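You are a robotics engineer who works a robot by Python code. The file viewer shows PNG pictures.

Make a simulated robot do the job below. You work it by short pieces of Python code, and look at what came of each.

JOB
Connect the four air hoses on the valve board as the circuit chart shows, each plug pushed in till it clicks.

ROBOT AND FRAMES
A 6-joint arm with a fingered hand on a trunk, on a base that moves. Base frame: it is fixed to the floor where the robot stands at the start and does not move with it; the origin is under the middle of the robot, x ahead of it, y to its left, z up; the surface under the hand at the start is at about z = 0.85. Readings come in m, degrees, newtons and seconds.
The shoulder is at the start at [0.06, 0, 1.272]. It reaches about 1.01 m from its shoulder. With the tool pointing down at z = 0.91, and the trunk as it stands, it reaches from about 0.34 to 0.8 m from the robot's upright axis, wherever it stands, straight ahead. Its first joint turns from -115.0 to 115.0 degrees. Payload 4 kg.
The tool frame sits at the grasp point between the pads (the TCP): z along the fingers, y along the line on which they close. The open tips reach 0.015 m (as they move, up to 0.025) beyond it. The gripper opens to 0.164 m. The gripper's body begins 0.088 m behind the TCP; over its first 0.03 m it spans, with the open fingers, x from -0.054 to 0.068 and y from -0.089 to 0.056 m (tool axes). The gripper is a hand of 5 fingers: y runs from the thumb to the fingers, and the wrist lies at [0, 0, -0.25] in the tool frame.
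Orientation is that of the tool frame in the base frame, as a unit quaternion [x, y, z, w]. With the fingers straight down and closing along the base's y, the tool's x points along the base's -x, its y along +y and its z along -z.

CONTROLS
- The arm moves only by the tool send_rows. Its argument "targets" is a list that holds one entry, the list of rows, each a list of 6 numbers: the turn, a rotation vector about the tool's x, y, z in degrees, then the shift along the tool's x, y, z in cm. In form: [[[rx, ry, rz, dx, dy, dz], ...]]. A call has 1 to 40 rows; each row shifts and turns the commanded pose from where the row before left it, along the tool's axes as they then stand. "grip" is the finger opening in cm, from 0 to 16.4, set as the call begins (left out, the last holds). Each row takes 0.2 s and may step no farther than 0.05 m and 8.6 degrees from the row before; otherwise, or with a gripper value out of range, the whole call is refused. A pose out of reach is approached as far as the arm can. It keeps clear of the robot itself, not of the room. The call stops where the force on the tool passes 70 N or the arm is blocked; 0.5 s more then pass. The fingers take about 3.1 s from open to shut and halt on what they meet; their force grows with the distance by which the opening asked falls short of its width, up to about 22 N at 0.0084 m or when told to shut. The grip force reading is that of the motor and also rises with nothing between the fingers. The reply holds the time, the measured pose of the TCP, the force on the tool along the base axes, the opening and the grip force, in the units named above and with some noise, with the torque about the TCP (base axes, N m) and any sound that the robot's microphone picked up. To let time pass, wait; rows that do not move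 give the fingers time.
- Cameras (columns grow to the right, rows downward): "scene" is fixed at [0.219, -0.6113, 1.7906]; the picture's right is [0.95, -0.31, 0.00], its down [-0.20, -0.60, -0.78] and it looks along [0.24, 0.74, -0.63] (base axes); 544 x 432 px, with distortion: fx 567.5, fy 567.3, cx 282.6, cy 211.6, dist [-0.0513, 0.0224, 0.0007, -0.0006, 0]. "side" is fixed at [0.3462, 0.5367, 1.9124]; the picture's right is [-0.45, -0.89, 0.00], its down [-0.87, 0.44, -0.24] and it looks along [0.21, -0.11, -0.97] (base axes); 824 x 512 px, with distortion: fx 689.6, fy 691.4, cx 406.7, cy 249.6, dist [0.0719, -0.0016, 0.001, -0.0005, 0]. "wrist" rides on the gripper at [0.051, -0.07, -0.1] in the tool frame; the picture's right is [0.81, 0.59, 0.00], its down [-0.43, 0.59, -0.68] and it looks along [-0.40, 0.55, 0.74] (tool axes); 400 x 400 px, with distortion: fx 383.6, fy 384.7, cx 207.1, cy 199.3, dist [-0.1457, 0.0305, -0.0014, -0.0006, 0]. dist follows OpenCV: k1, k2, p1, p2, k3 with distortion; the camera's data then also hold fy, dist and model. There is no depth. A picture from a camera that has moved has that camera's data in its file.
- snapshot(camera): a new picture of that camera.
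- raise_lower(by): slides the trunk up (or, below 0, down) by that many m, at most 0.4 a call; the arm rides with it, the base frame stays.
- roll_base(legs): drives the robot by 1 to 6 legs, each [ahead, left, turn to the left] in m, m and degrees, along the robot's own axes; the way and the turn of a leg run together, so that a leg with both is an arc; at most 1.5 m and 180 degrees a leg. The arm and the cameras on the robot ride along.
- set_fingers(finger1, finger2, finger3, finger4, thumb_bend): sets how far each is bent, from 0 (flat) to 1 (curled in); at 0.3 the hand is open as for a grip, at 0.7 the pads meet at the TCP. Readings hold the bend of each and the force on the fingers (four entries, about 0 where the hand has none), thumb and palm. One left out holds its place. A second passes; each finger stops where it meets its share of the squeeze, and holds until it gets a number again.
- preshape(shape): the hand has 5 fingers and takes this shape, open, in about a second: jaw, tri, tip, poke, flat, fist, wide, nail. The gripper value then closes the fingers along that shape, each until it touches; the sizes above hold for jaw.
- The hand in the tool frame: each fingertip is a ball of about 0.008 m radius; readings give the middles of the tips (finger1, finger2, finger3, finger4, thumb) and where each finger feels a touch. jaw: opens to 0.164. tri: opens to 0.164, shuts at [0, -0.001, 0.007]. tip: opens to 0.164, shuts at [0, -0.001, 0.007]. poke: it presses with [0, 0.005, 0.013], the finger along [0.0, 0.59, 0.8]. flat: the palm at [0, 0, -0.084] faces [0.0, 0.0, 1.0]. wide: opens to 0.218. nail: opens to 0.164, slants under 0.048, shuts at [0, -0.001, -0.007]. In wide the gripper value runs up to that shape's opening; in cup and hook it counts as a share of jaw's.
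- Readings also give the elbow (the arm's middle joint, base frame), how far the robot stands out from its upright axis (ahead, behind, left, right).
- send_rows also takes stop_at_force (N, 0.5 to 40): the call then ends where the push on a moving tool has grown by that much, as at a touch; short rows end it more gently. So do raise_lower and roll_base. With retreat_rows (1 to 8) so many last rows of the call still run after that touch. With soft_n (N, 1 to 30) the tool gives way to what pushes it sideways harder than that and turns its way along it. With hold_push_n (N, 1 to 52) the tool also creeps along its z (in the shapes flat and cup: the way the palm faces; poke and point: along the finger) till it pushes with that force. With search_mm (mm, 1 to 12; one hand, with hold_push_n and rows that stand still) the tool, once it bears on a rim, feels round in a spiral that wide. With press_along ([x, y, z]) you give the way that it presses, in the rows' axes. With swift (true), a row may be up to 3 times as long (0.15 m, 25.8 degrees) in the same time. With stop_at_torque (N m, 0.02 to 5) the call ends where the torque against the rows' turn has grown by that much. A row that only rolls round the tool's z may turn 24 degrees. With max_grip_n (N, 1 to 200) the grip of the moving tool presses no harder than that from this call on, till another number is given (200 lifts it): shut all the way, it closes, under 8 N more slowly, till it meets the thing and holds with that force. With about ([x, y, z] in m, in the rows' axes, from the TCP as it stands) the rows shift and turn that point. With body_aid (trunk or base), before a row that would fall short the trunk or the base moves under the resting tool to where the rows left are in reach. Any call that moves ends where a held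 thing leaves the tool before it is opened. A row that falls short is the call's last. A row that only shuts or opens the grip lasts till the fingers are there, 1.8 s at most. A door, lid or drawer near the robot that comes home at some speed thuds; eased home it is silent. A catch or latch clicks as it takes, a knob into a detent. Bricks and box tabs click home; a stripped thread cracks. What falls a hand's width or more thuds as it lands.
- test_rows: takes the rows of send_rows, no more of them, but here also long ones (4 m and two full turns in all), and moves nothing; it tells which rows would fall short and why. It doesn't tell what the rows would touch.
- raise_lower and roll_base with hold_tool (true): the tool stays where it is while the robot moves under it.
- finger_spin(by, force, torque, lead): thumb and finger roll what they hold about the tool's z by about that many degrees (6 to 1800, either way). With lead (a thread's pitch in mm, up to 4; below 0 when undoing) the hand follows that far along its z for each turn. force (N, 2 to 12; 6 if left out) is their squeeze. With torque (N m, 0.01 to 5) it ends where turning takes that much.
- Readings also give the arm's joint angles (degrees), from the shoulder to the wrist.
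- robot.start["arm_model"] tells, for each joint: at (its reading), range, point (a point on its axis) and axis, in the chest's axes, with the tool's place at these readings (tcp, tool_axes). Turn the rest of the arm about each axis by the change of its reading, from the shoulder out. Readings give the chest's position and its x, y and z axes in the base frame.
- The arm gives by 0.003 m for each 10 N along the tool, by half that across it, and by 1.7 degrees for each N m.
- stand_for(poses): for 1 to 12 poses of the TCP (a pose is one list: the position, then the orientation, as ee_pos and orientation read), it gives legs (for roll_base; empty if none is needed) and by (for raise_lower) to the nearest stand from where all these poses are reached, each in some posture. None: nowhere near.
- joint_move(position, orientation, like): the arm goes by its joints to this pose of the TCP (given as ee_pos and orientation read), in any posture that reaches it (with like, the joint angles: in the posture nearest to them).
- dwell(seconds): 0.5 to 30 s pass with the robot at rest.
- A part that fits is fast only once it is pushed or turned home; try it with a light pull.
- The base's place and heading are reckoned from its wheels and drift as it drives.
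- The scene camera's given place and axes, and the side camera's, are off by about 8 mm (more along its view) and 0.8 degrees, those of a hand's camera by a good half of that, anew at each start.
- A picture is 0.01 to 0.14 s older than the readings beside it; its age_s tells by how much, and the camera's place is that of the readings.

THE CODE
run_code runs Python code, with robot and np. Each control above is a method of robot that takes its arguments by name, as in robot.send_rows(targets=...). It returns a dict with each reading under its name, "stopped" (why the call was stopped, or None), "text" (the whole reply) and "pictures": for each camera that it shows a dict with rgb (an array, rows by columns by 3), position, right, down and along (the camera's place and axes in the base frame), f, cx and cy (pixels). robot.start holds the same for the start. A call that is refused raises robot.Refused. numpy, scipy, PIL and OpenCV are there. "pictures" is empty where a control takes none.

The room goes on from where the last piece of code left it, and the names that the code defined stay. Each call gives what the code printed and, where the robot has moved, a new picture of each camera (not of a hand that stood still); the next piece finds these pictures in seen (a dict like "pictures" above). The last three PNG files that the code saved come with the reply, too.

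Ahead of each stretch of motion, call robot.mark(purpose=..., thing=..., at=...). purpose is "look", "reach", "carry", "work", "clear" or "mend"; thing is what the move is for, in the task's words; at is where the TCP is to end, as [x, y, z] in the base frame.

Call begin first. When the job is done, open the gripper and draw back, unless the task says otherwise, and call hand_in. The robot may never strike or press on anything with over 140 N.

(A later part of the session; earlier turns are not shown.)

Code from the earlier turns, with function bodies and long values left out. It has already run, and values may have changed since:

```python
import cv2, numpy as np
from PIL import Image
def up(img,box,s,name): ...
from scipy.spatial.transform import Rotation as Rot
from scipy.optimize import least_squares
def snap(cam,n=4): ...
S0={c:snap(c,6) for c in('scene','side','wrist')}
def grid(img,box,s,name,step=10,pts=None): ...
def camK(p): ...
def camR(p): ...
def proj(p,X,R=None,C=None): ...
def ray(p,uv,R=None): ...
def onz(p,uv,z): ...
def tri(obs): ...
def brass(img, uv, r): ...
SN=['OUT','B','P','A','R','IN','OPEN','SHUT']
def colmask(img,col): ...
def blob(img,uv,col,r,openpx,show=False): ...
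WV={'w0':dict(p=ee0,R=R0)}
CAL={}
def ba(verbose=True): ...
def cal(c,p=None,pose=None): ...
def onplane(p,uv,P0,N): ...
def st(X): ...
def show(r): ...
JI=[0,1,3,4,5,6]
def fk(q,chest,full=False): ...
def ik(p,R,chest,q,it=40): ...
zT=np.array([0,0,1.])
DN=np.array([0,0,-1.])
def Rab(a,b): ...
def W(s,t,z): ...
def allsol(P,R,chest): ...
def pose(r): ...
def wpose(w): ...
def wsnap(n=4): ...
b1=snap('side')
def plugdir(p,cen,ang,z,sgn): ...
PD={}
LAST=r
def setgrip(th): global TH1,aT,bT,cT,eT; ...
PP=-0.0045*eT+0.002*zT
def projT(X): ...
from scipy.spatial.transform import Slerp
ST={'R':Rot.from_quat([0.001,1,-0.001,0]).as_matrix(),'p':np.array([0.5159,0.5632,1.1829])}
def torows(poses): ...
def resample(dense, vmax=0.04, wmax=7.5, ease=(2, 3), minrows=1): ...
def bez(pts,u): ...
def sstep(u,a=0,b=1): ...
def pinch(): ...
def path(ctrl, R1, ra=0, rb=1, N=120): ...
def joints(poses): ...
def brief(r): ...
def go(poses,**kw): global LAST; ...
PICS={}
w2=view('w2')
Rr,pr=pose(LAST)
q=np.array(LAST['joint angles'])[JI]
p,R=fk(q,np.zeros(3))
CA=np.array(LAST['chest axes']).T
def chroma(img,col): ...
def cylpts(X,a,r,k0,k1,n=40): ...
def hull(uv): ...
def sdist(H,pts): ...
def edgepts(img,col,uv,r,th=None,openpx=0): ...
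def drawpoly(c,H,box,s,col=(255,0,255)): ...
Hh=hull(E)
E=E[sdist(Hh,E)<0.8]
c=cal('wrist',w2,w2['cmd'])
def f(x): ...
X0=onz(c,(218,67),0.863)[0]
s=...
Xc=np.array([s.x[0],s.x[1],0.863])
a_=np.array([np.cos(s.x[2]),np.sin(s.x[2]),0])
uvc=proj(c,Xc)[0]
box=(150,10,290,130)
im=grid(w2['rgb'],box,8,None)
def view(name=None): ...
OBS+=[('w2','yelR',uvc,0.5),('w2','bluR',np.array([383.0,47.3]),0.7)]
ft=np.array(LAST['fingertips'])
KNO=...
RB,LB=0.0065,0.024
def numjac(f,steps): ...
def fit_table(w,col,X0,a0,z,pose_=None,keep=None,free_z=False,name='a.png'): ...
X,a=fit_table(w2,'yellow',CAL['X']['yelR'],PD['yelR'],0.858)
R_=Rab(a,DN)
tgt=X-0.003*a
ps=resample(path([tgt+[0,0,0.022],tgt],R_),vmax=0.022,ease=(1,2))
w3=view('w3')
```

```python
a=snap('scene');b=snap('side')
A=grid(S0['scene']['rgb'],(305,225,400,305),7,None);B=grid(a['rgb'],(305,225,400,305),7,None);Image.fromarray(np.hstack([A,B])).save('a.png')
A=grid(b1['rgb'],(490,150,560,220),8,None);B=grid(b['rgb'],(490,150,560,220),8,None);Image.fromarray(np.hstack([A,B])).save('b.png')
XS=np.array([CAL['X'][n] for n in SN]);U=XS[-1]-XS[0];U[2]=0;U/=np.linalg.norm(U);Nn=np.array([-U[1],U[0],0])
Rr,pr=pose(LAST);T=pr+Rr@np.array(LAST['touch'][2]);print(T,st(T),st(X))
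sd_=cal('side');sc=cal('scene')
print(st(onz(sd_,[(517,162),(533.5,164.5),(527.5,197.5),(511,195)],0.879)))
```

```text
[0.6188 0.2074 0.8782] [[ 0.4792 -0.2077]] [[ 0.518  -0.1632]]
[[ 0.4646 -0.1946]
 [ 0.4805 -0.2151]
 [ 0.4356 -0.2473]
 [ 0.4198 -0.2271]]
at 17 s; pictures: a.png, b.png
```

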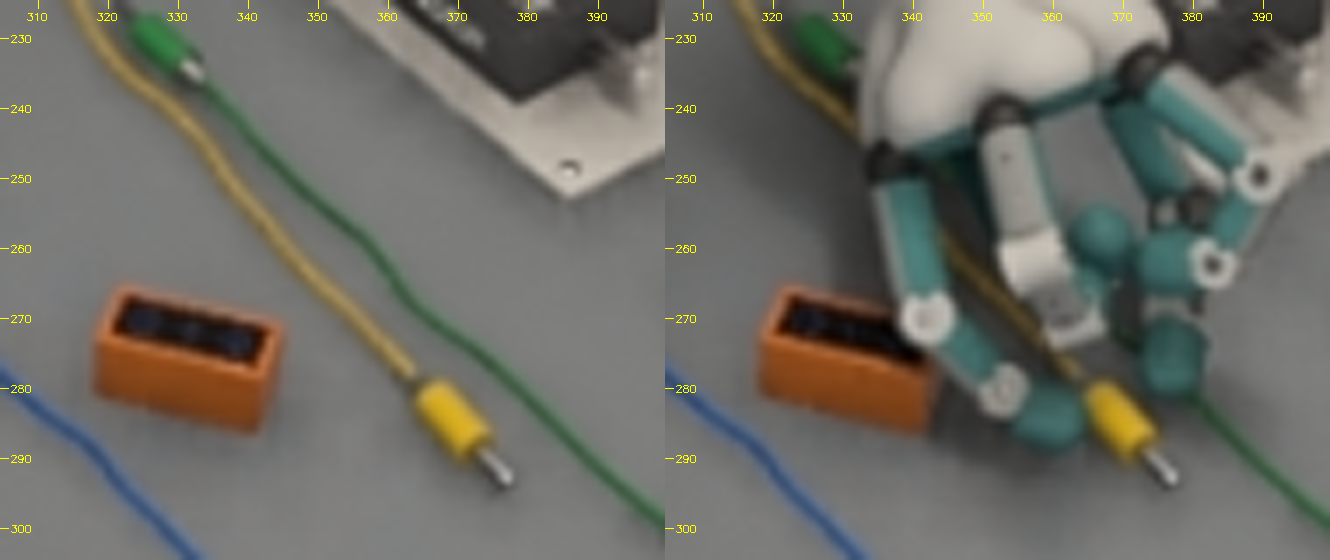

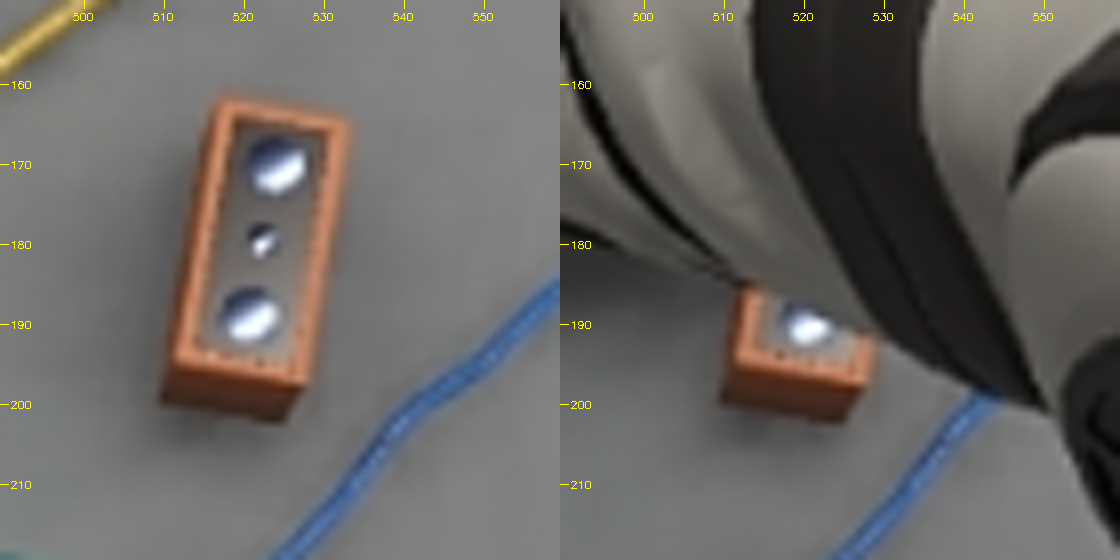

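```python
def fjoints(b):
    m=np.radians(-34+72*(b-0.3));p=np.radians(13+78*(b-0.3));A=np.cumsum([m,p,0.64*p]);pts=[np.array([0.044,-0.088])]
    for L,t in zip((0.053,0.033,0.021),A): pts.append(pts[-1]+L*np.array([-np.sin(t),np.cos(t)]))
    return np.array(pts)
for b in(0.3,0.635,0.65,0.665,0.7,1): print(b,fjoints(b).round(4).tolist())
TUCK=np.array([[0.044,-0.088],[0.0727,-0.046],[0.047,-0.025],[0.0275,-0.0322]])
def hand(b):
    out={}
    for n,az,J in(('f1',-18,TUCK),('f2',54,TUCK),('f3',126,fjoints(b)),('f4',198,fjoints(1)),('th',-90,fjoints(b))):
        d=np.array([np.cos(np.radians(az)),np.sin(np.radians(az)),0]);J3=J[:,:1]*d+J[:,1:]*zT
        out[n]=np.concatenate([np.linspace(J3[i],J3[i+1],10) for i in range(3)])
    return out
def boxdist(Pw,poly,ztop):
    d=-sdist(np.array(poly,np.float32)*1000,st(Pw)*1000)/1000;dz=Pw[:,2]-ztop
    return np.where((d<0)&(dz<0),np.maximum(d,dz),np.hypot(np.maximum(d,0),np.maximum(dz,0)))
ORANGE=[[0.4646,-0.1946],[0.4805,-0.2151],[0.4356,-0.2473],[0.4198,-0.2271]]
def clear(R,p,b,poly,ztop): return {n:round(float(boxdist(p+Q@R.T,poly,ztop).min()-0.008)*1e3,1) for n,Q in hand(b).items()}
print('now',clear(*pose(LAST),0.635,ORANGE,0.8785),clear(ST['R'],ST['p'],0.635,ORANGE,0.8785))
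ZT=0.851
def pickpose(X,a,th,back,b,lift=0.0):
    setgrip(th);R=Rab(a,DN);P_=X-back*a;p=P_-R@PP
    tipz=(p+R@hand(b)['th'][-1])[2];p=p+[0,0,ZT+0.008+lift-tipz];return R,p
for th,back in((47,0.003),(47,-0.011),(47,-0.014),(40,0),(35,0),(32,0.002),(30,0.002),(28,0.003)):
    print(th,back,[clear(*pickpose(X,a,th,back,b),b,ORANGE,0.8785)['f3'] for b in(0.635,0.665)])
setgrip(47)
for nm,uv in(('valveFL',(248,268.5)),('valveFR',(326.5,202.5)),('silFL',(337,194.5)),('silFR',(368,166)),('cylFL',(378.5,158.5)),('cylFR',(428,114.5)),('regFL',(195,314)),('regFR',(237,279))):
    print(nm,st(onz(sd_,uv,0.888)))
```

```text
0.3 [[0.044, -0.088], [0.0736, -0.0441], [0.0855, -0.0133], [0.0901, 0.0072]]
0.635 [[0.044, -0.088], [0.0531, -0.0358], [0.037, -0.007], [0.0199, 0.0053]]
0.65 [[0.044, -0.088], [0.0521, -0.0356], [0.0349, -0.0075], [0.0172, 0.0039]]
0.665 [[0.044, -0.088], [0.0511, -0.0355], [0.0328, -0.008], [0.0145, 0.0024]]
0.7 [[0.044, -0.088], [0.0488, -0.0352], [0.028, -0.0096], [0.0087, -0.0015]]
1 [[0.044, -0.088], [0.029, -0.0372], [-0.0038, -0.0337], [-0.0205, -0.0464]]
now {'f1': 68.3, 'f2': 48.7, 'f3': 0.5, 'f4': 29.7, 'th': 66.8} {'f1': 66.2, 'f2': 46.2, 'f3': -2.6, 'f4': 29.4, 'th': 65.8}
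Traceback (most recent call last):
  File "code25", line 25, in <module>
    print(th,back,[clear(*pickpose(X,a,th,back,b),b,ORANGE,0.8785)['f3'] for b in(0.635,0.665)])
                          ~~~~~~~~^^^^^^^^^^^^^^^
  File "code25", line 22, in pickpose
    setgrip(th);R=Rab(a,DN);P_=X-back*a;p=P_-R@PP
                  ~~~^^^^^^
  File "code11", line 28, in Rab
    a=a/np.linalg.norm(a);b=b-a*(a@b);b=b/np.linalg.norm(b)
        ~~~~~~~~~~~~~~^^^
TypeError: unsupported operand type(s) for *: 'dict' and 'dict'
at 17 s; pictures: none, as the robot has not moved
```

```python
setgrip(47)
PX,PA=fit_table(w2,'yellow',CAL['X']['yelR'],PD['yelR'],0.8575,name=None)
for th,back in((47,0.003),(47,-0.011),(47,-0.014),(40,0),(35,0),(32,0.002),(30,0.002),(28,0.003),(25,0.003)):
    print(th,back,[clear(*pickpose(PX,PA,th,back,b),b,ORANGE,0.8785)['f3'] for b in(0.635,0.665)])
setgrip(47)
for nm,uv in(('valveFL',(248,268.5)),('valveFR',(326.5,202.5)),('silFL',(337,194.5)),('silFR',(368,166)),('cylFL',(378.5,158.5)),('cylFR',(428,114.5)),('regFL',(195,314)),('regFR',(237,279))):
    print(nm,st(onz(sd_,uv,0.888)))
BLK=[[0.3,-0.044],[0.41,-0.044],[0.41,0.022],[0.3,0.022]]
for th in(30,35,40,43,47,50):
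    setgrip(th);R=Rab(DN,Nn)
    print('ins',th,[clear(R,CAL['X']['SHUT']+[0,0,h]-0.03*U-R@PP,0.665,BLK,0.8883)['f1'] for h in(0.010,0.012,0.015,0.018)])
setgrip(47)
```

```text
fit [0.6722 0.1823 0.8575] head -80.2 res 0.2 110
47 0.003 [-7.0, -7.6]
47 -0.011 [0.2, 0.3]
47 -0.014 [1.9, 2.0]
40 0 [-2.1, -3.3]
35 0 [0.9, -0.5]
32 0.002 [1.6, 0.3]
30 0.002 [2.7, 1.5]
28 0.003 [3.4, 2.4]
25 0.003 [4.8, 4.1]
valveFL [[ 0.0445 -0.0435]]
valveFR [[ 0.1994 -0.0446]]
silFL [[ 0.2198 -0.0458]]
silFR [[ 0.2861 -0.0435]]
cylFL [[ 0.3065 -0.0453]]
cylFR [[ 0.4137 -0.0435]]
regFL [[-0.0562 -0.044 ]]
regFR [[ 0.0223 -0.0448]]
ins 30 [-8.3, -8.1, -7.9, -7.5]
ins 35 [-6.9, -6.5, -5.8, -5.4]
ins 40 [-5.0, -4.4, -3.6, -1.8]
ins 43 [-3.8, -3.1, -1.6, 0.7]
ins 47 [-1.9, -0.8, 1.5, 4.0]
ins 50 [-0.1, 1.4, 3.9, 6.6]
at 17 s; pictures: none, as the robot has not moved
```

```python
R_,p_=pickpose(PX,PA,28,0.003,0.65,lift=0.0045);tgt=p_+R_@PP;print(pinch(),tgt)
ps=resample(path([(pinch()+tgt)/2+[0,0,0.005],tgt],R_),ease=(1,1));print(len(ps),[clear(R,p,0.635,ORANGE,0.8785)['f3'] for R,p in ps])
robot.mark(purpose='mend',thing='yellow hose plug',at=[float(v) for v in ps[-1][1]])
r=go(ps)
robot.mark(purpose='reach',thing='yellow hose plug',at=[float(v) for v in ps[-1][1]-[0,0,0.0045]])
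r=robot.set_fingers(thumb_bend=0.65,finger3=0.65);LAST=r;brief(r)
w4=view('w4');X4,a4=fit_table(w4,'yellow',PX,PA,0.8575,name='a.png');fit_table(w4,'yellow',PX,PA,0.8575,free_z=True,name=None)
```

```text
[0.6719 0.1857 0.8684] [0.6717 0.1852 0.8655]
4 [-0.1, 3.4, 5.1, 5.3]
{'t': 18.2, 'stopped': None, 'ee_pos': [0.6715, 0.1794, 0.8708], 'ft_force': [-0.5, 0.2, 0.3], 'mean force': None, 'ft_torque': [0.01, 0.01, -0.02], 'finger_gap': 0.0313, 'bend': [0.75, 0.75, 0.63, 1.0, 0.64], 'finger forces': [0.0, 0.0, 0.0, 0.0, 0.0, 0.0], 'joint angles': [-7.5, 57.5, 0.0, 94.0, -49.5, 38.5, -158.3]}
tips [-0.0124, 0.0186, 0.0059] [0.0004, -0.0202, 0.005] [] [("joints allow a turn about the tool's z of", [330.0, -10.0])]
read-cmd mm [-0.7 -2.8  1.4] deg [-0.35  0.15  0.09]
{'t': 19.1, 'stopped': None, 'ee_pos': [0.6725, 0.1808, 0.8712], 'ft_force': [-0.9, 0.3, 0.3], 'mean force': [0.01, 0.25, 0.28], 'ft_torque': [0.03, -0.01, -0.02], 'finger_gap': 0.0307, 'bend': [0.75, 0.75, 0.65, 1.0, 0.66], 'finger forces': [0.0, 0.1, 0.0, 0.0, 0.0, 0.0], 'joint angles': [-7.5, 57.5, 0.0, 93.9, -49.5, 38.5, -158.3]}
tips [-0.0104, 0.0147, 0.0061] [-0.0007, -0.0161, 0.005] [] []
fit [0.6722 0.1813 0.8575] head -79.5 res 0.29 112
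fit [0.6729 0.1818 0.8585] head -79.7 res 0.28 112
at 19 s; pictures: scene, wrist, side, a.png
```

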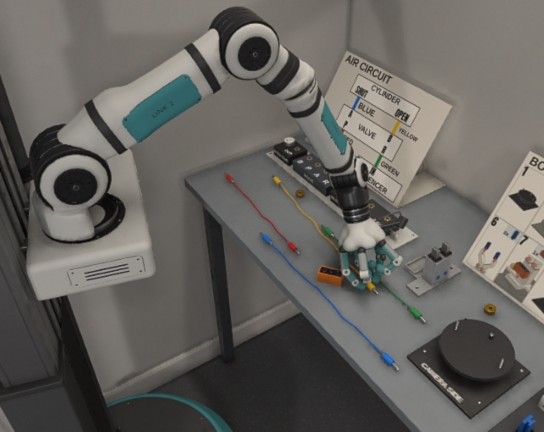

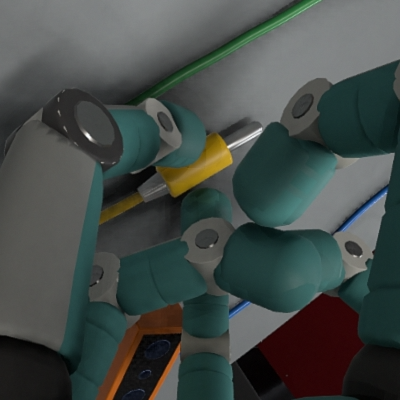

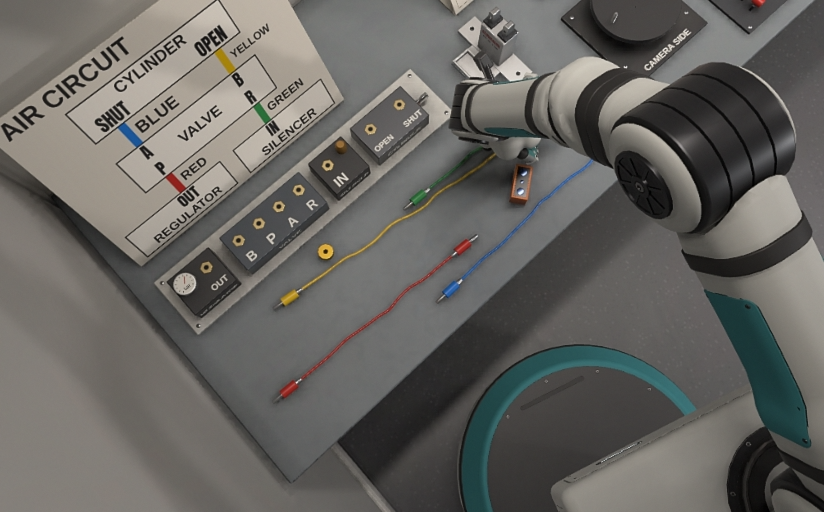

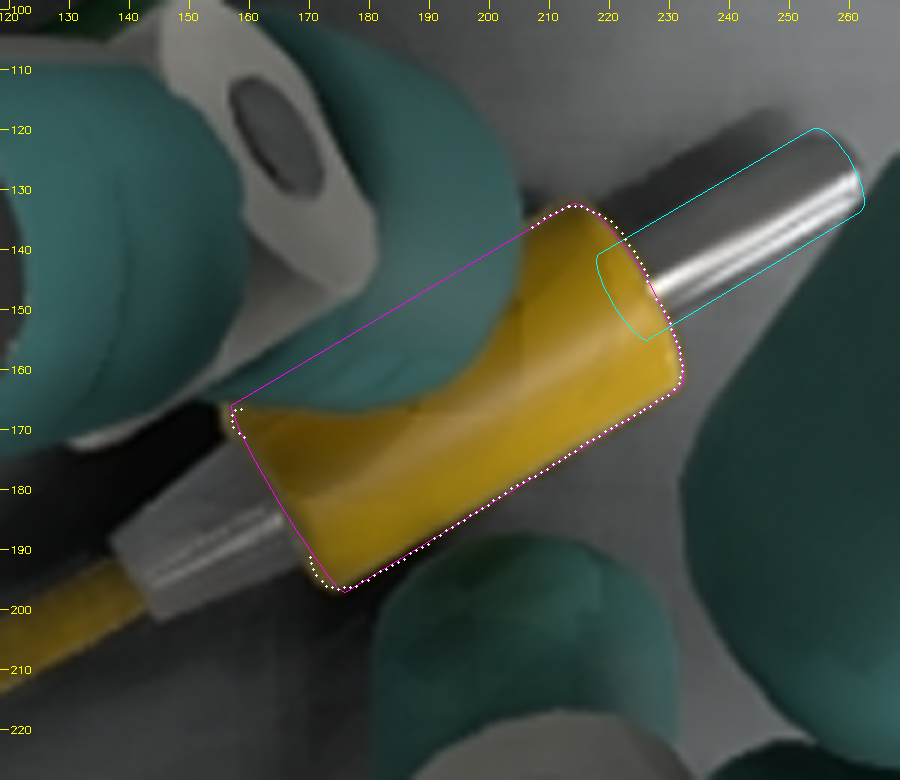

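```python
def line(d,n): return [(ST['R'],ST['p']+np.array(d,float)*(i+1)/n) for i in range(n)]
z0=ST['p'].copy();R0_=ST['R'].copy()
r=go(line([0,0,-0.008],5),stop_at_force=2.0);print(r['text'])
Rr,pr=pose(r);print('tips world',pr+np.array(r['fingertips'])[[2,4]]@Rr.T,'moved',pr-z0)
w5=view();fit_table(w5,'yellow',PX,PA,0.8575,name='a.png')
```

```text
{'t': 20.3, 'stopped': "stopped in row 3: the force on the tool changed by as much as was asked; the commanded pose now lies on the row's line, as far along as the tool got", 'ee_pos': [0.6727, 0.1814, 0.8682], 'ft_force': [-0.4, 0.3, 2.8], 'mean force': None, 'ft_torque': [0.0, -0.01, 0.04], 'finger_gap': 0.0307, 'bend': [0.75, 0.75, 0.65, 1.0, 0.66], 'finger forces': [0.1, 0.1, 3.3, 0.0, 0.1, 0.0], 'joint angles': [-7.5, 57.9, 0.0, 93.6, -49.5, 38.5, -158.3]}
tips [-0.0096, 0.0141, 0.0075] [-0.0007, -0.0161, 0.005] ['touch: [-, -, [-0.0135, 0.0101, 0.0162], -, -]'] [('touch', [None, None, [-0.0135, 0.0101, 0.0162], None, None]), ("joints allow a turn about the tool's z of", [330.0, -10.0]), ('stopped in row 3', "the force on the tool changed by as much as was asked; the commanded pose now lies on the row's line, as far along as the tool got")]
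read-cmd mm [0. 0. 0.] deg [0. 0. 0.]
t: 20.3
ee_pos: [0.6727, 0.1814, 0.8682]
orientation: [0.831, -0.5, 0.159, 0.186]
ft_force: [-0.4, 0.3, 2.8]
ft_torque: [0.0, -0.01, 0.04]
finger_gap: 0.0307
grasp_force: 1.7
shape: fingers
bend: [0.75, 0.75, 0.65, 1.0, 0.66]
finger forces: [0.1, 0.1, 3.3, 0.0, 0.1, 0.0]
fingertips: [[0.0261, -0.0075, -0.0325], [0.0163, 0.0217, -0.0319], [-0.0096, 0.0141, 0.0075], [0.0197, 0.0066, -0.0468], [-0.0007, -0.0161, 0.005]]
touch: [-, -, [-0.0135, 0.0101, 0.0162], -, -]
joint angles: [-7.5, 57.9, 0.0, 93.6, -49.5, 38.5, -158.3]
elbow: [0.4279, 0.2683, 1.4268]
joints allow a turn about the tool's z of: [330.0, -10.0]
trunk travel left (down, up): [-0.8, 0.19]
robot x, y, heading: [0.0472, 0.225, 0.0]
stands out: [0.73, 0.329, 0.311, 0.309]
chest position: [0.0511, 0.2286, 1.2722]
chest axes: [[1.0, -0.0019, -0.0017], [0.0019, 1.0, -0.0011], [0.0017, 0.0011, 1.0]]
stopped in row 3: the force on the tool changed by as much as was asked; the commanded pose now lies on the row's line, as far along as the tool got
tips world [[0.6564 0.1792 0.8594]
 [0.6871 0.1865 0.8611]] moved [ 0.0005 -0.0008 -0.0012]
fit [0.6724 0.1795 0.8575] head -79.5 res 0.49 110
at 20 s; pictures: scene, wrist, side, a.png
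```

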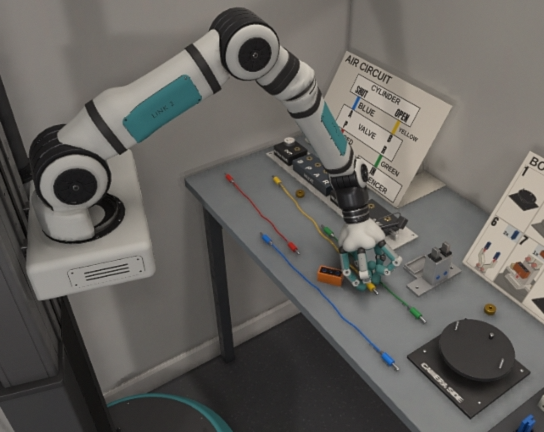

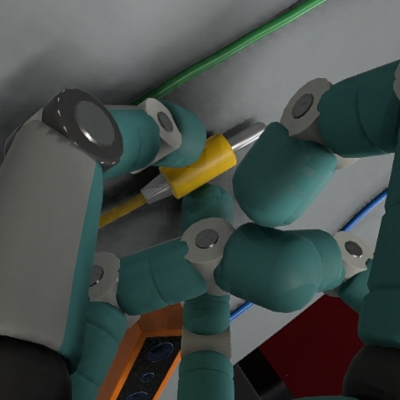

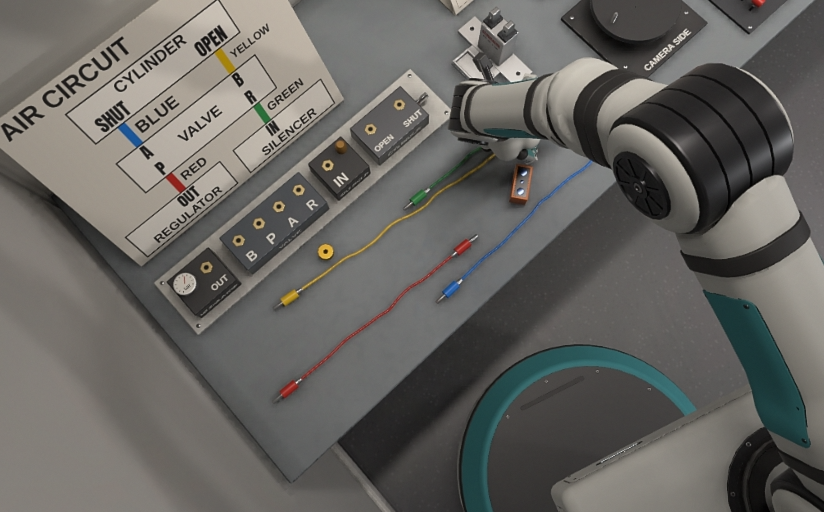

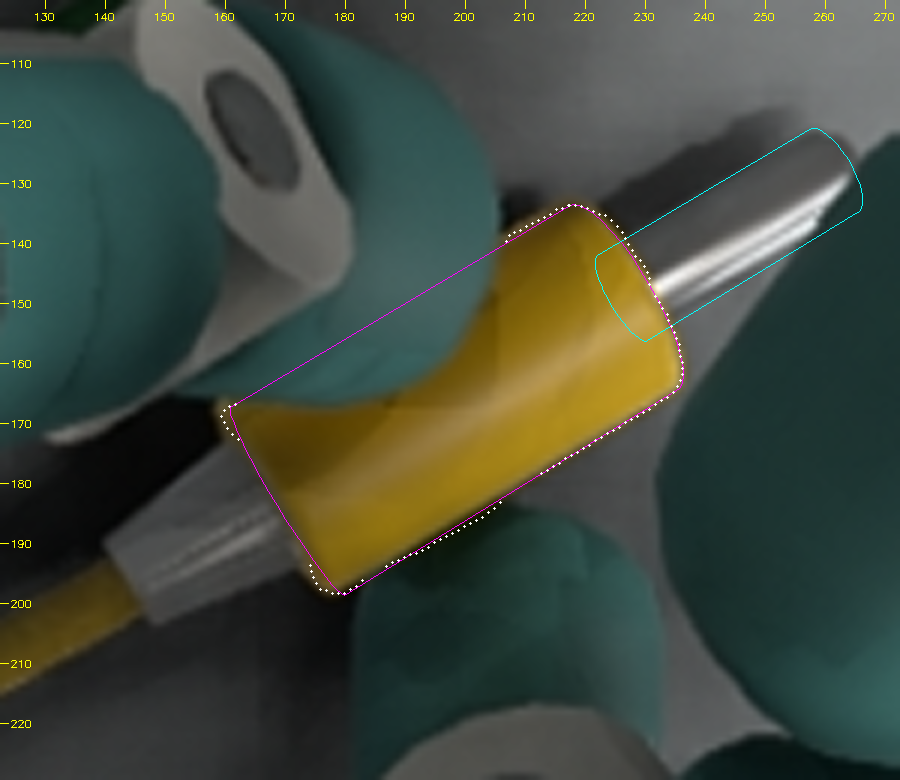

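```python
ST['R']=R0_;ST['p']=z0-[0,0,0.003]
def go(poses,**kw):
    global LAST
    Rb,pb=pose(LAST);R0c,p0c=ST['R'].copy(),ST['p'].copy()
    r=robot.send_rows(targets=[torows(poses)],**kw);LAST=r;R,p=pose(r)
    if r['stopped']:
        # commanded pose lies on the path, as far as the tool got
        allp=[(R0c,p0c)]+poses;best=None;pe=p-0.5*(pb-p0c)
        for (Ra,pa),(Rc,pc) in zip(allp[:-1],allp[1:]):
            d=pc-pa;u=np.clip((pe-pa)@d/max(d@d,1e-12),0,1);e=np.linalg.norm(pa+u*d-pe)
            if best is None or e<best[0]: best=(e,Slerp([0,1],Rot.from_matrix(np.array([Ra,Rc])))(u).as_matrix(),pa+u*d)
        ST['R'],ST['p']=best[1],best[2]
    else: ST['R'],ST['p']=poses[-1]
    brief(r);print('read-cmd mm',((p-ST['p'])*1e3).round(1),'deg',np.degrees(Rot.from_matrix(R@ST['R'].T).as_rotvec()).round(2))
    return r
def brief(r):
    print({k:r.get(k) for k in('t','stopped','ee_pos','ft_force','mean force','ft_torque','grasp_force','finger forces','joint angles') if r.get(k) is not None})
    print('  bend',r['bend'],'tips',r['fingertips'][2],r['fingertips'][4],[(k,r[k]) for k in r if k not in robot.start and k not in('mean force',"joints allow a turn about the tool's z of") and not k.startswith('stopped')])
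def fing(b3,bt=None):
    global LAST
    r=robot.set_fingers(thumb_bend=b3 if bt is None else bt,finger3=b3);LAST=r;brief(r);return r
print(pr+Rr@np.array(r['touch'][2]))
r=fing(0.663)
w=view();grid(w['rgb'],(110,90,280,240),6,'a.png')
```

```text
[0.6589 0.1799 0.8494]
{'t': 21.6, 'ee_pos': [0.6725, 0.182, 0.8667], 'ft_force': [0.3, -1.3, -0.1], 'mean force': [-0.31, -0.24, 1.75], 'ft_torque': [0.01, 0.04, 0.0], 'grasp_force': 0.6, 'finger forces': [0.1, 0.1, 0.7, 0.0, 0.0, 0.0], 'joint angles': [-7.5, 57.9, 0.0, 93.6, -49.6, 38.4, -158.2]}
  bend [0.75, 0.75, 0.65, 1.0, 0.86] tips [-0.0094, 0.0146, 0.0064] [0.0001, -0.0086, -0.0004] [('touch', [None, None, [-0.0119, 0.0121, 0.0159], None, None])]
at 24 s; pictures: scene, wrist, side, a.png
```

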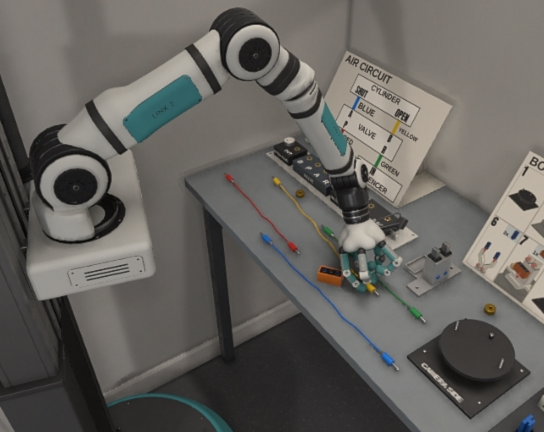

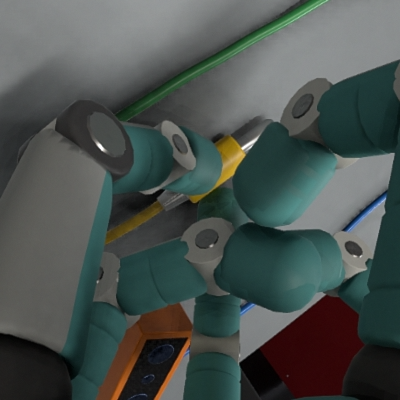

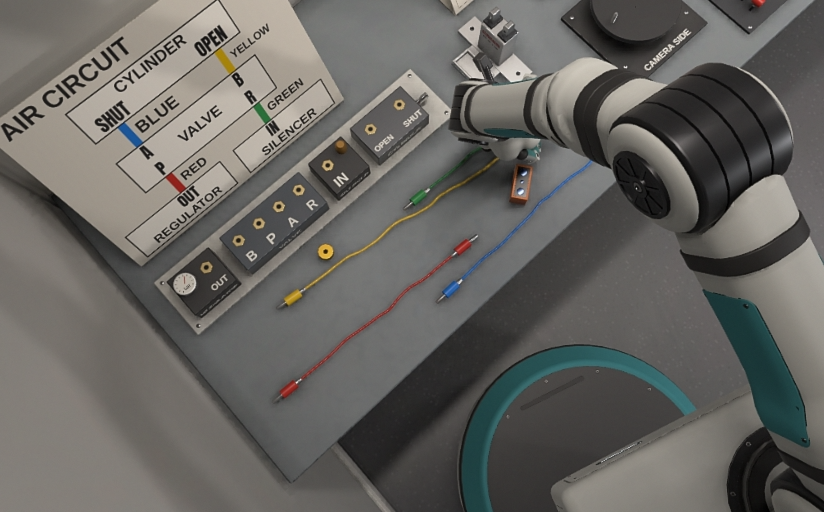

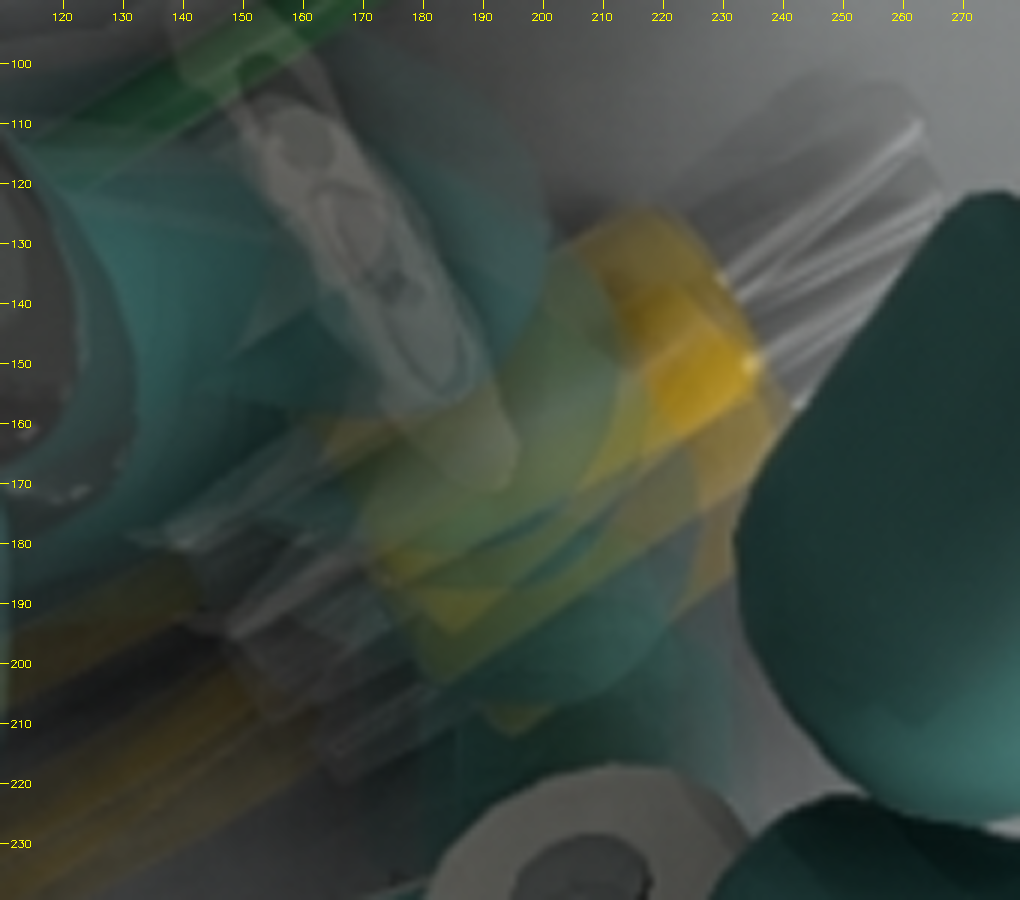

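```python
ims=[]
for i in range(6):
    p=robot.snapshot(camera='wrist')['pictures']['wrist'];ims.append(grid(p['rgb'],(60,70,290,270),2,None,50))
Image.fromarray(np.vstack([np.hstack(ims[:3]),np.hstack(ims[3:])])).save('a.png')
r=robot.dwell(seconds=0.5);LAST=r;print(r['text'])
a_=snap('scene',1);grid(a_['rgb'],(320,230,410,310),10,'b.png')
```

```text
t: 32.4
ee_pos: [0.6723, 0.1803, 0.8683]
orientation: [0.831, -0.5, 0.159, 0.186]
ft_force: [-0.4, -0.2, 1.5]
mean force: [-0.28, 0.01, 2.93]
ft_torque: [0.01, 0.05, 0.02]
finger_gap: 0.0282
grasp_force: 1.8
shape: fingers
bend: [0.75, 0.75, 0.68, 1.0, 0.65]
finger forces: [0.0, 0.0, 2.6, 0.1, 1.0, 0.0]
fingertips: [[0.0261, -0.0075, -0.0325], [0.0163, 0.0217, -0.0319], [-0.0103, 0.009, 0.0059], [0.0197, 0.0066, -0.0468], [-0.0001, -0.0141, 0.0018]]
touch: [-, -, [-0.0107, 0.004, 0.012], -, [-0.0029, -0.0092, 0.0063]]
joint angles: [-7.5, 57.9, 0.0, 93.6, -49.5, 38.5, -158.3]
elbow: [0.4244, 0.2675, 1.427]
trunk travel left (down, up): [-0.8, 0.19]
robot x, y, heading: [0.0471, 0.225, 0.0]
stands out: [0.729, 0.329, 0.311, 0.309]
chest position: [0.0511, 0.2285, 1.2722]
chest axes: [[1.0, -0.0019, -0.0017], [0.0019, 1.0, -0.001], [0.0018, 0.001, 1.0]]
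at 32 s; pictures: scene, wrist, side, a.png, b.png
```

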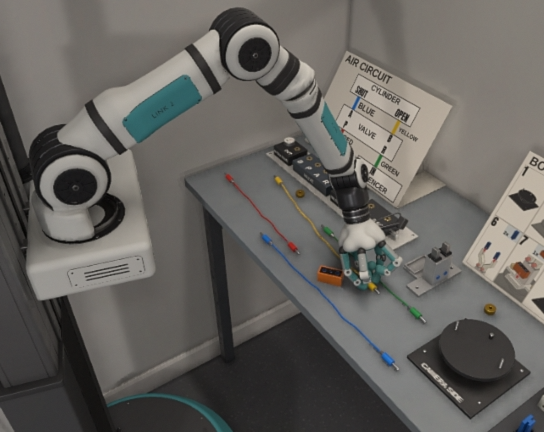

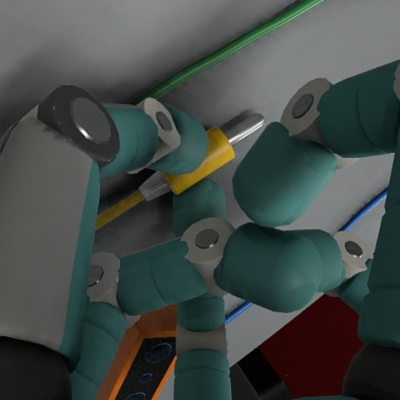

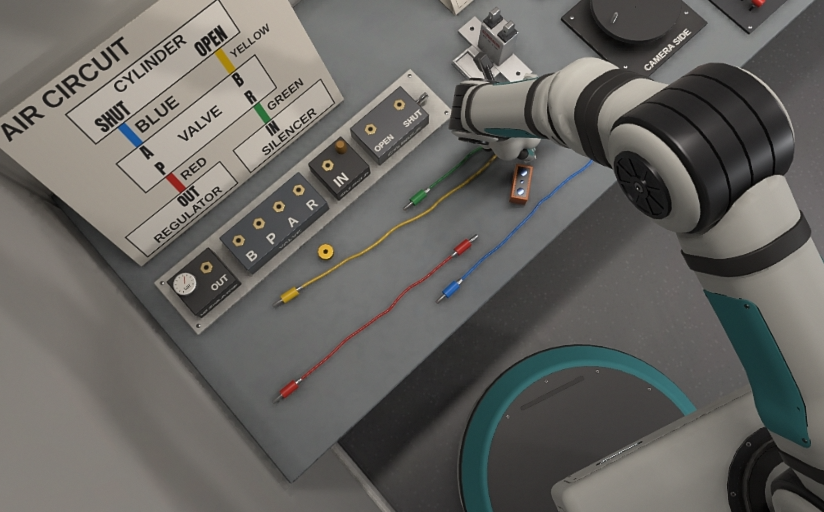

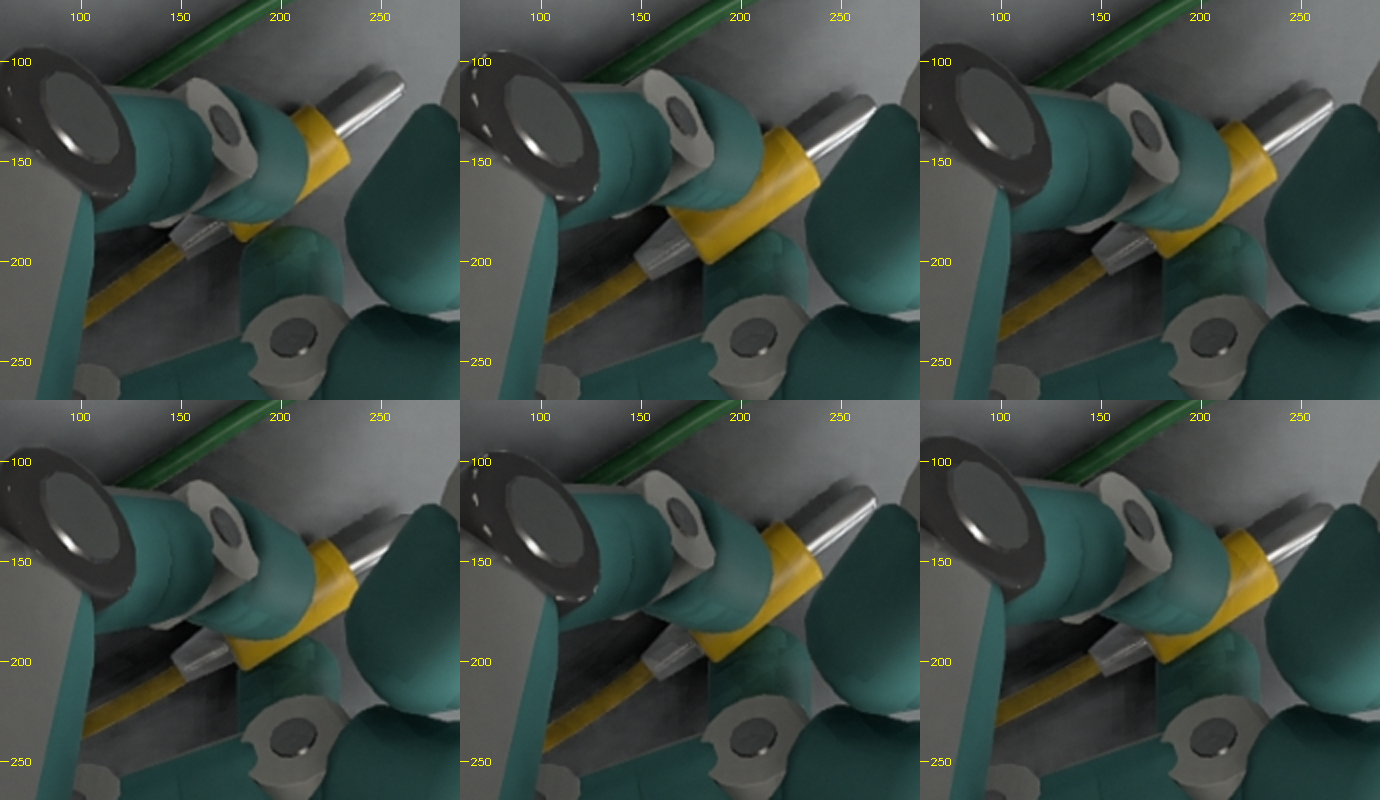

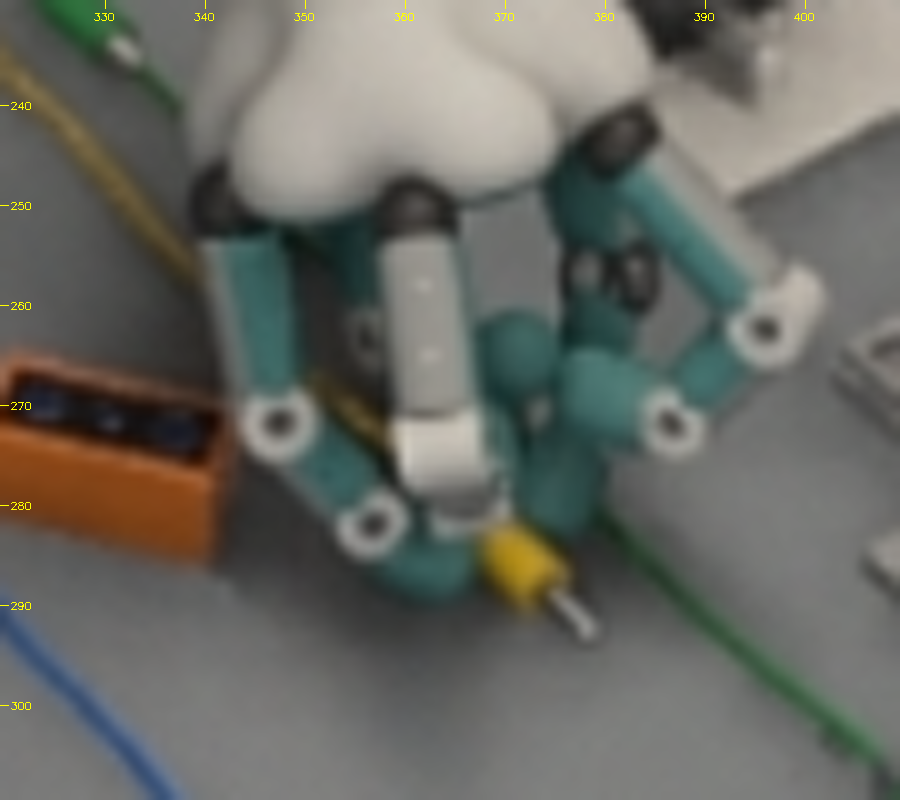

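```python
r=fing(0.72)
def series(n=6,box=(60,70,290,270),name='a.png'):
    ims=[];raw=[]
    for i in range(n):
        p=robot.snapshot(camera='wrist')['pictures']['wrist'];raw.append(p['rgb'].astype(float));ims.append(grid(p['rgb'],box,2,None,50))
    print('frame diffs',[round(float(np.abs(cv2.blur(a-b,(5,5))).max()),1) for a,b in zip(raw[:-1],raw[1:])])
    Image.fromarray(np.vstack([np.hstack(ims[:n//2]),np.hstack(ims[n//2:])])).save(name)
series(4)
```

```text
{'t': 33.8, 'ee_pos': [0.672, 0.1815, 0.8691], 'ft_force': [-1.1, 0.9, 3.7], 'mean force': [0.81, 1.39, 5.65], 'ft_torque': [-0.01, 0.01, -0.04], 'grasp_force': 3.1, 'finger forces': [0.1, 0.0, 3.6, 0.0, 2.1, 0.0], 'joint angles': [-7.5, 57.7, 0.0, 93.7, -49.5, 38.5, -158.3]}
  bend [0.75, 0.75, 0.69, 1.0, 0.7] tips [-0.0019, 0.0114, 0.0078] [0.0, -0.0117, 0.0077] [('touch', [None, None, [-0.0031, 0.0049, 0.0086], None, [-0.0019, -0.0074, 0.0093]])]
frame diffs [151.9, 98.3, 15.6]
at 35 s; pictures: scene, wrist, side, a.png
```

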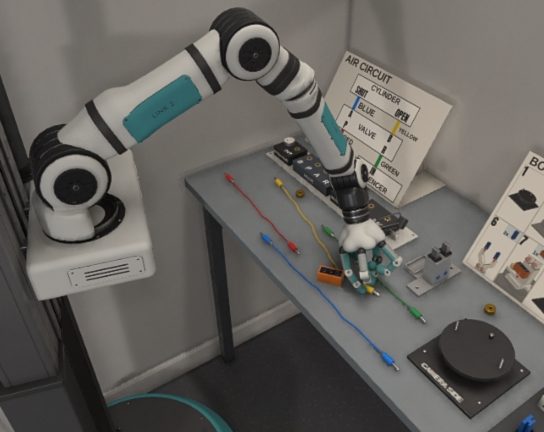

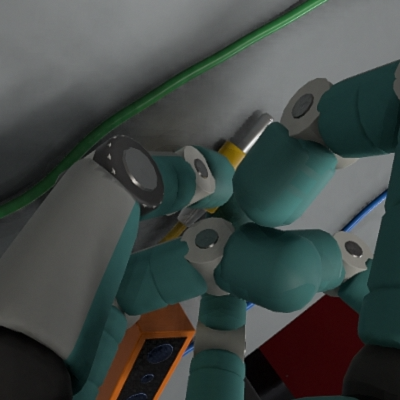

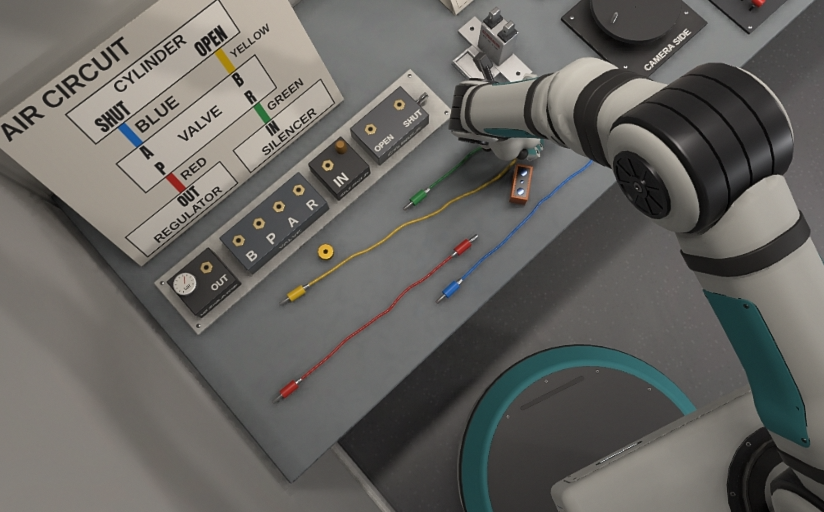

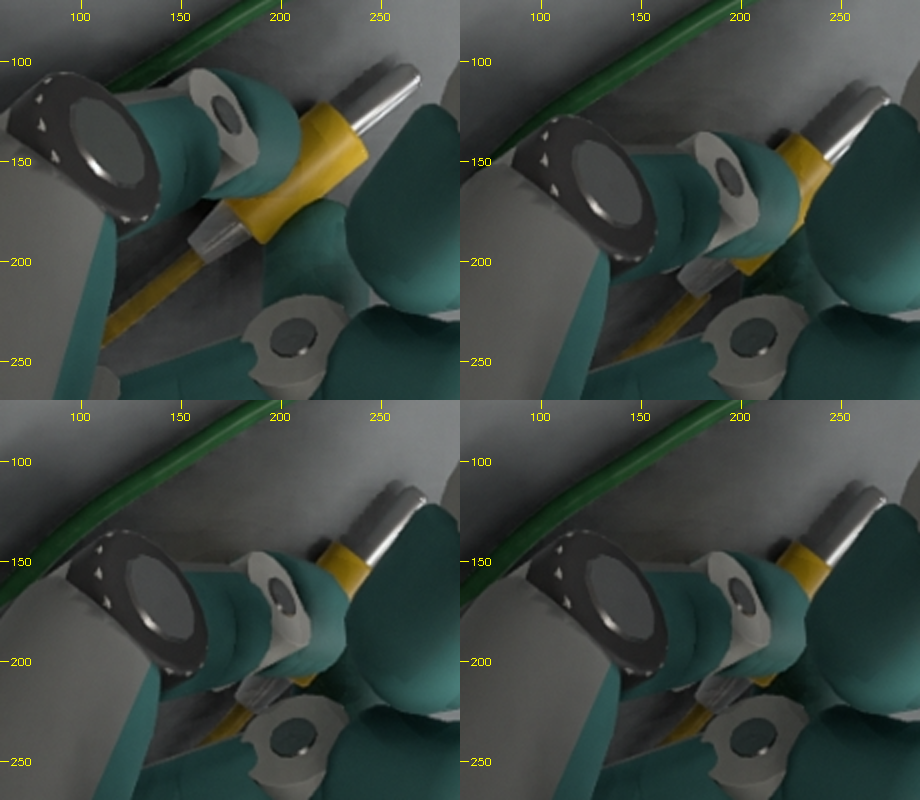

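```python
r=robot.dwell(seconds=0.5);LAST=r;print(r['text'])
w=view();grid(w['rgb'],(0,60,400,400),3,'a.png',20)
a_=snap('scene',3);grid(a_['rgb'],(320,230,410,310),10,'b.png')
```

```text
t: 35.3
ee_pos: [0.6722, 0.1795, 0.8683]
orientation: [0.831, -0.5, 0.16, 0.186]
ft_force: [0.5, -0.5, 2.0]
mean force: [0.32, 0.4, 1.3]
ft_torque: [-0.01, 0.03, -0.03]
finger_gap: 0.0277
grasp_force: 10.5
shape: fingers
bend: [0.75, 0.75, 0.62, 1.0, 0.78]
finger forces: [0.1, 0.2, 10.8, 0.1, 9.9, 0.1]
fingertips: [[0.0261, -0.0075, -0.0325], [0.0163, 0.0217, -0.0319], [-0.0044, 0.0229, 0.0109], [0.0197, 0.0066, -0.0468], [-0.0008, 0.0035, 0.0007]]
touch: [-, -, [-0.0054, 0.0176, 0.0126], -, [-0.004, 0.0044, 0.0094]]
joint angles: [-7.5, 57.9, 0.0, 93.7, -49.6, 38.4, -158.2]
elbow: [0.425, 0.2663, 1.4268]
trunk travel left (down, up): [-0.8, 0.19]
robot x, y, heading: [0.0472, 0.225, 0.0]
stands out: [0.73, 0.329, 0.311, 0.309]
chest position: [0.0515, 0.2282, 1.271]
chest axes: [[1.0, -0.0018, -0.002], [0.0018, 1.0, -0.0011], [0.002, 0.0011, 1.0]]
at 35 s; pictures: scene, wrist, side, a.png, b.png
```

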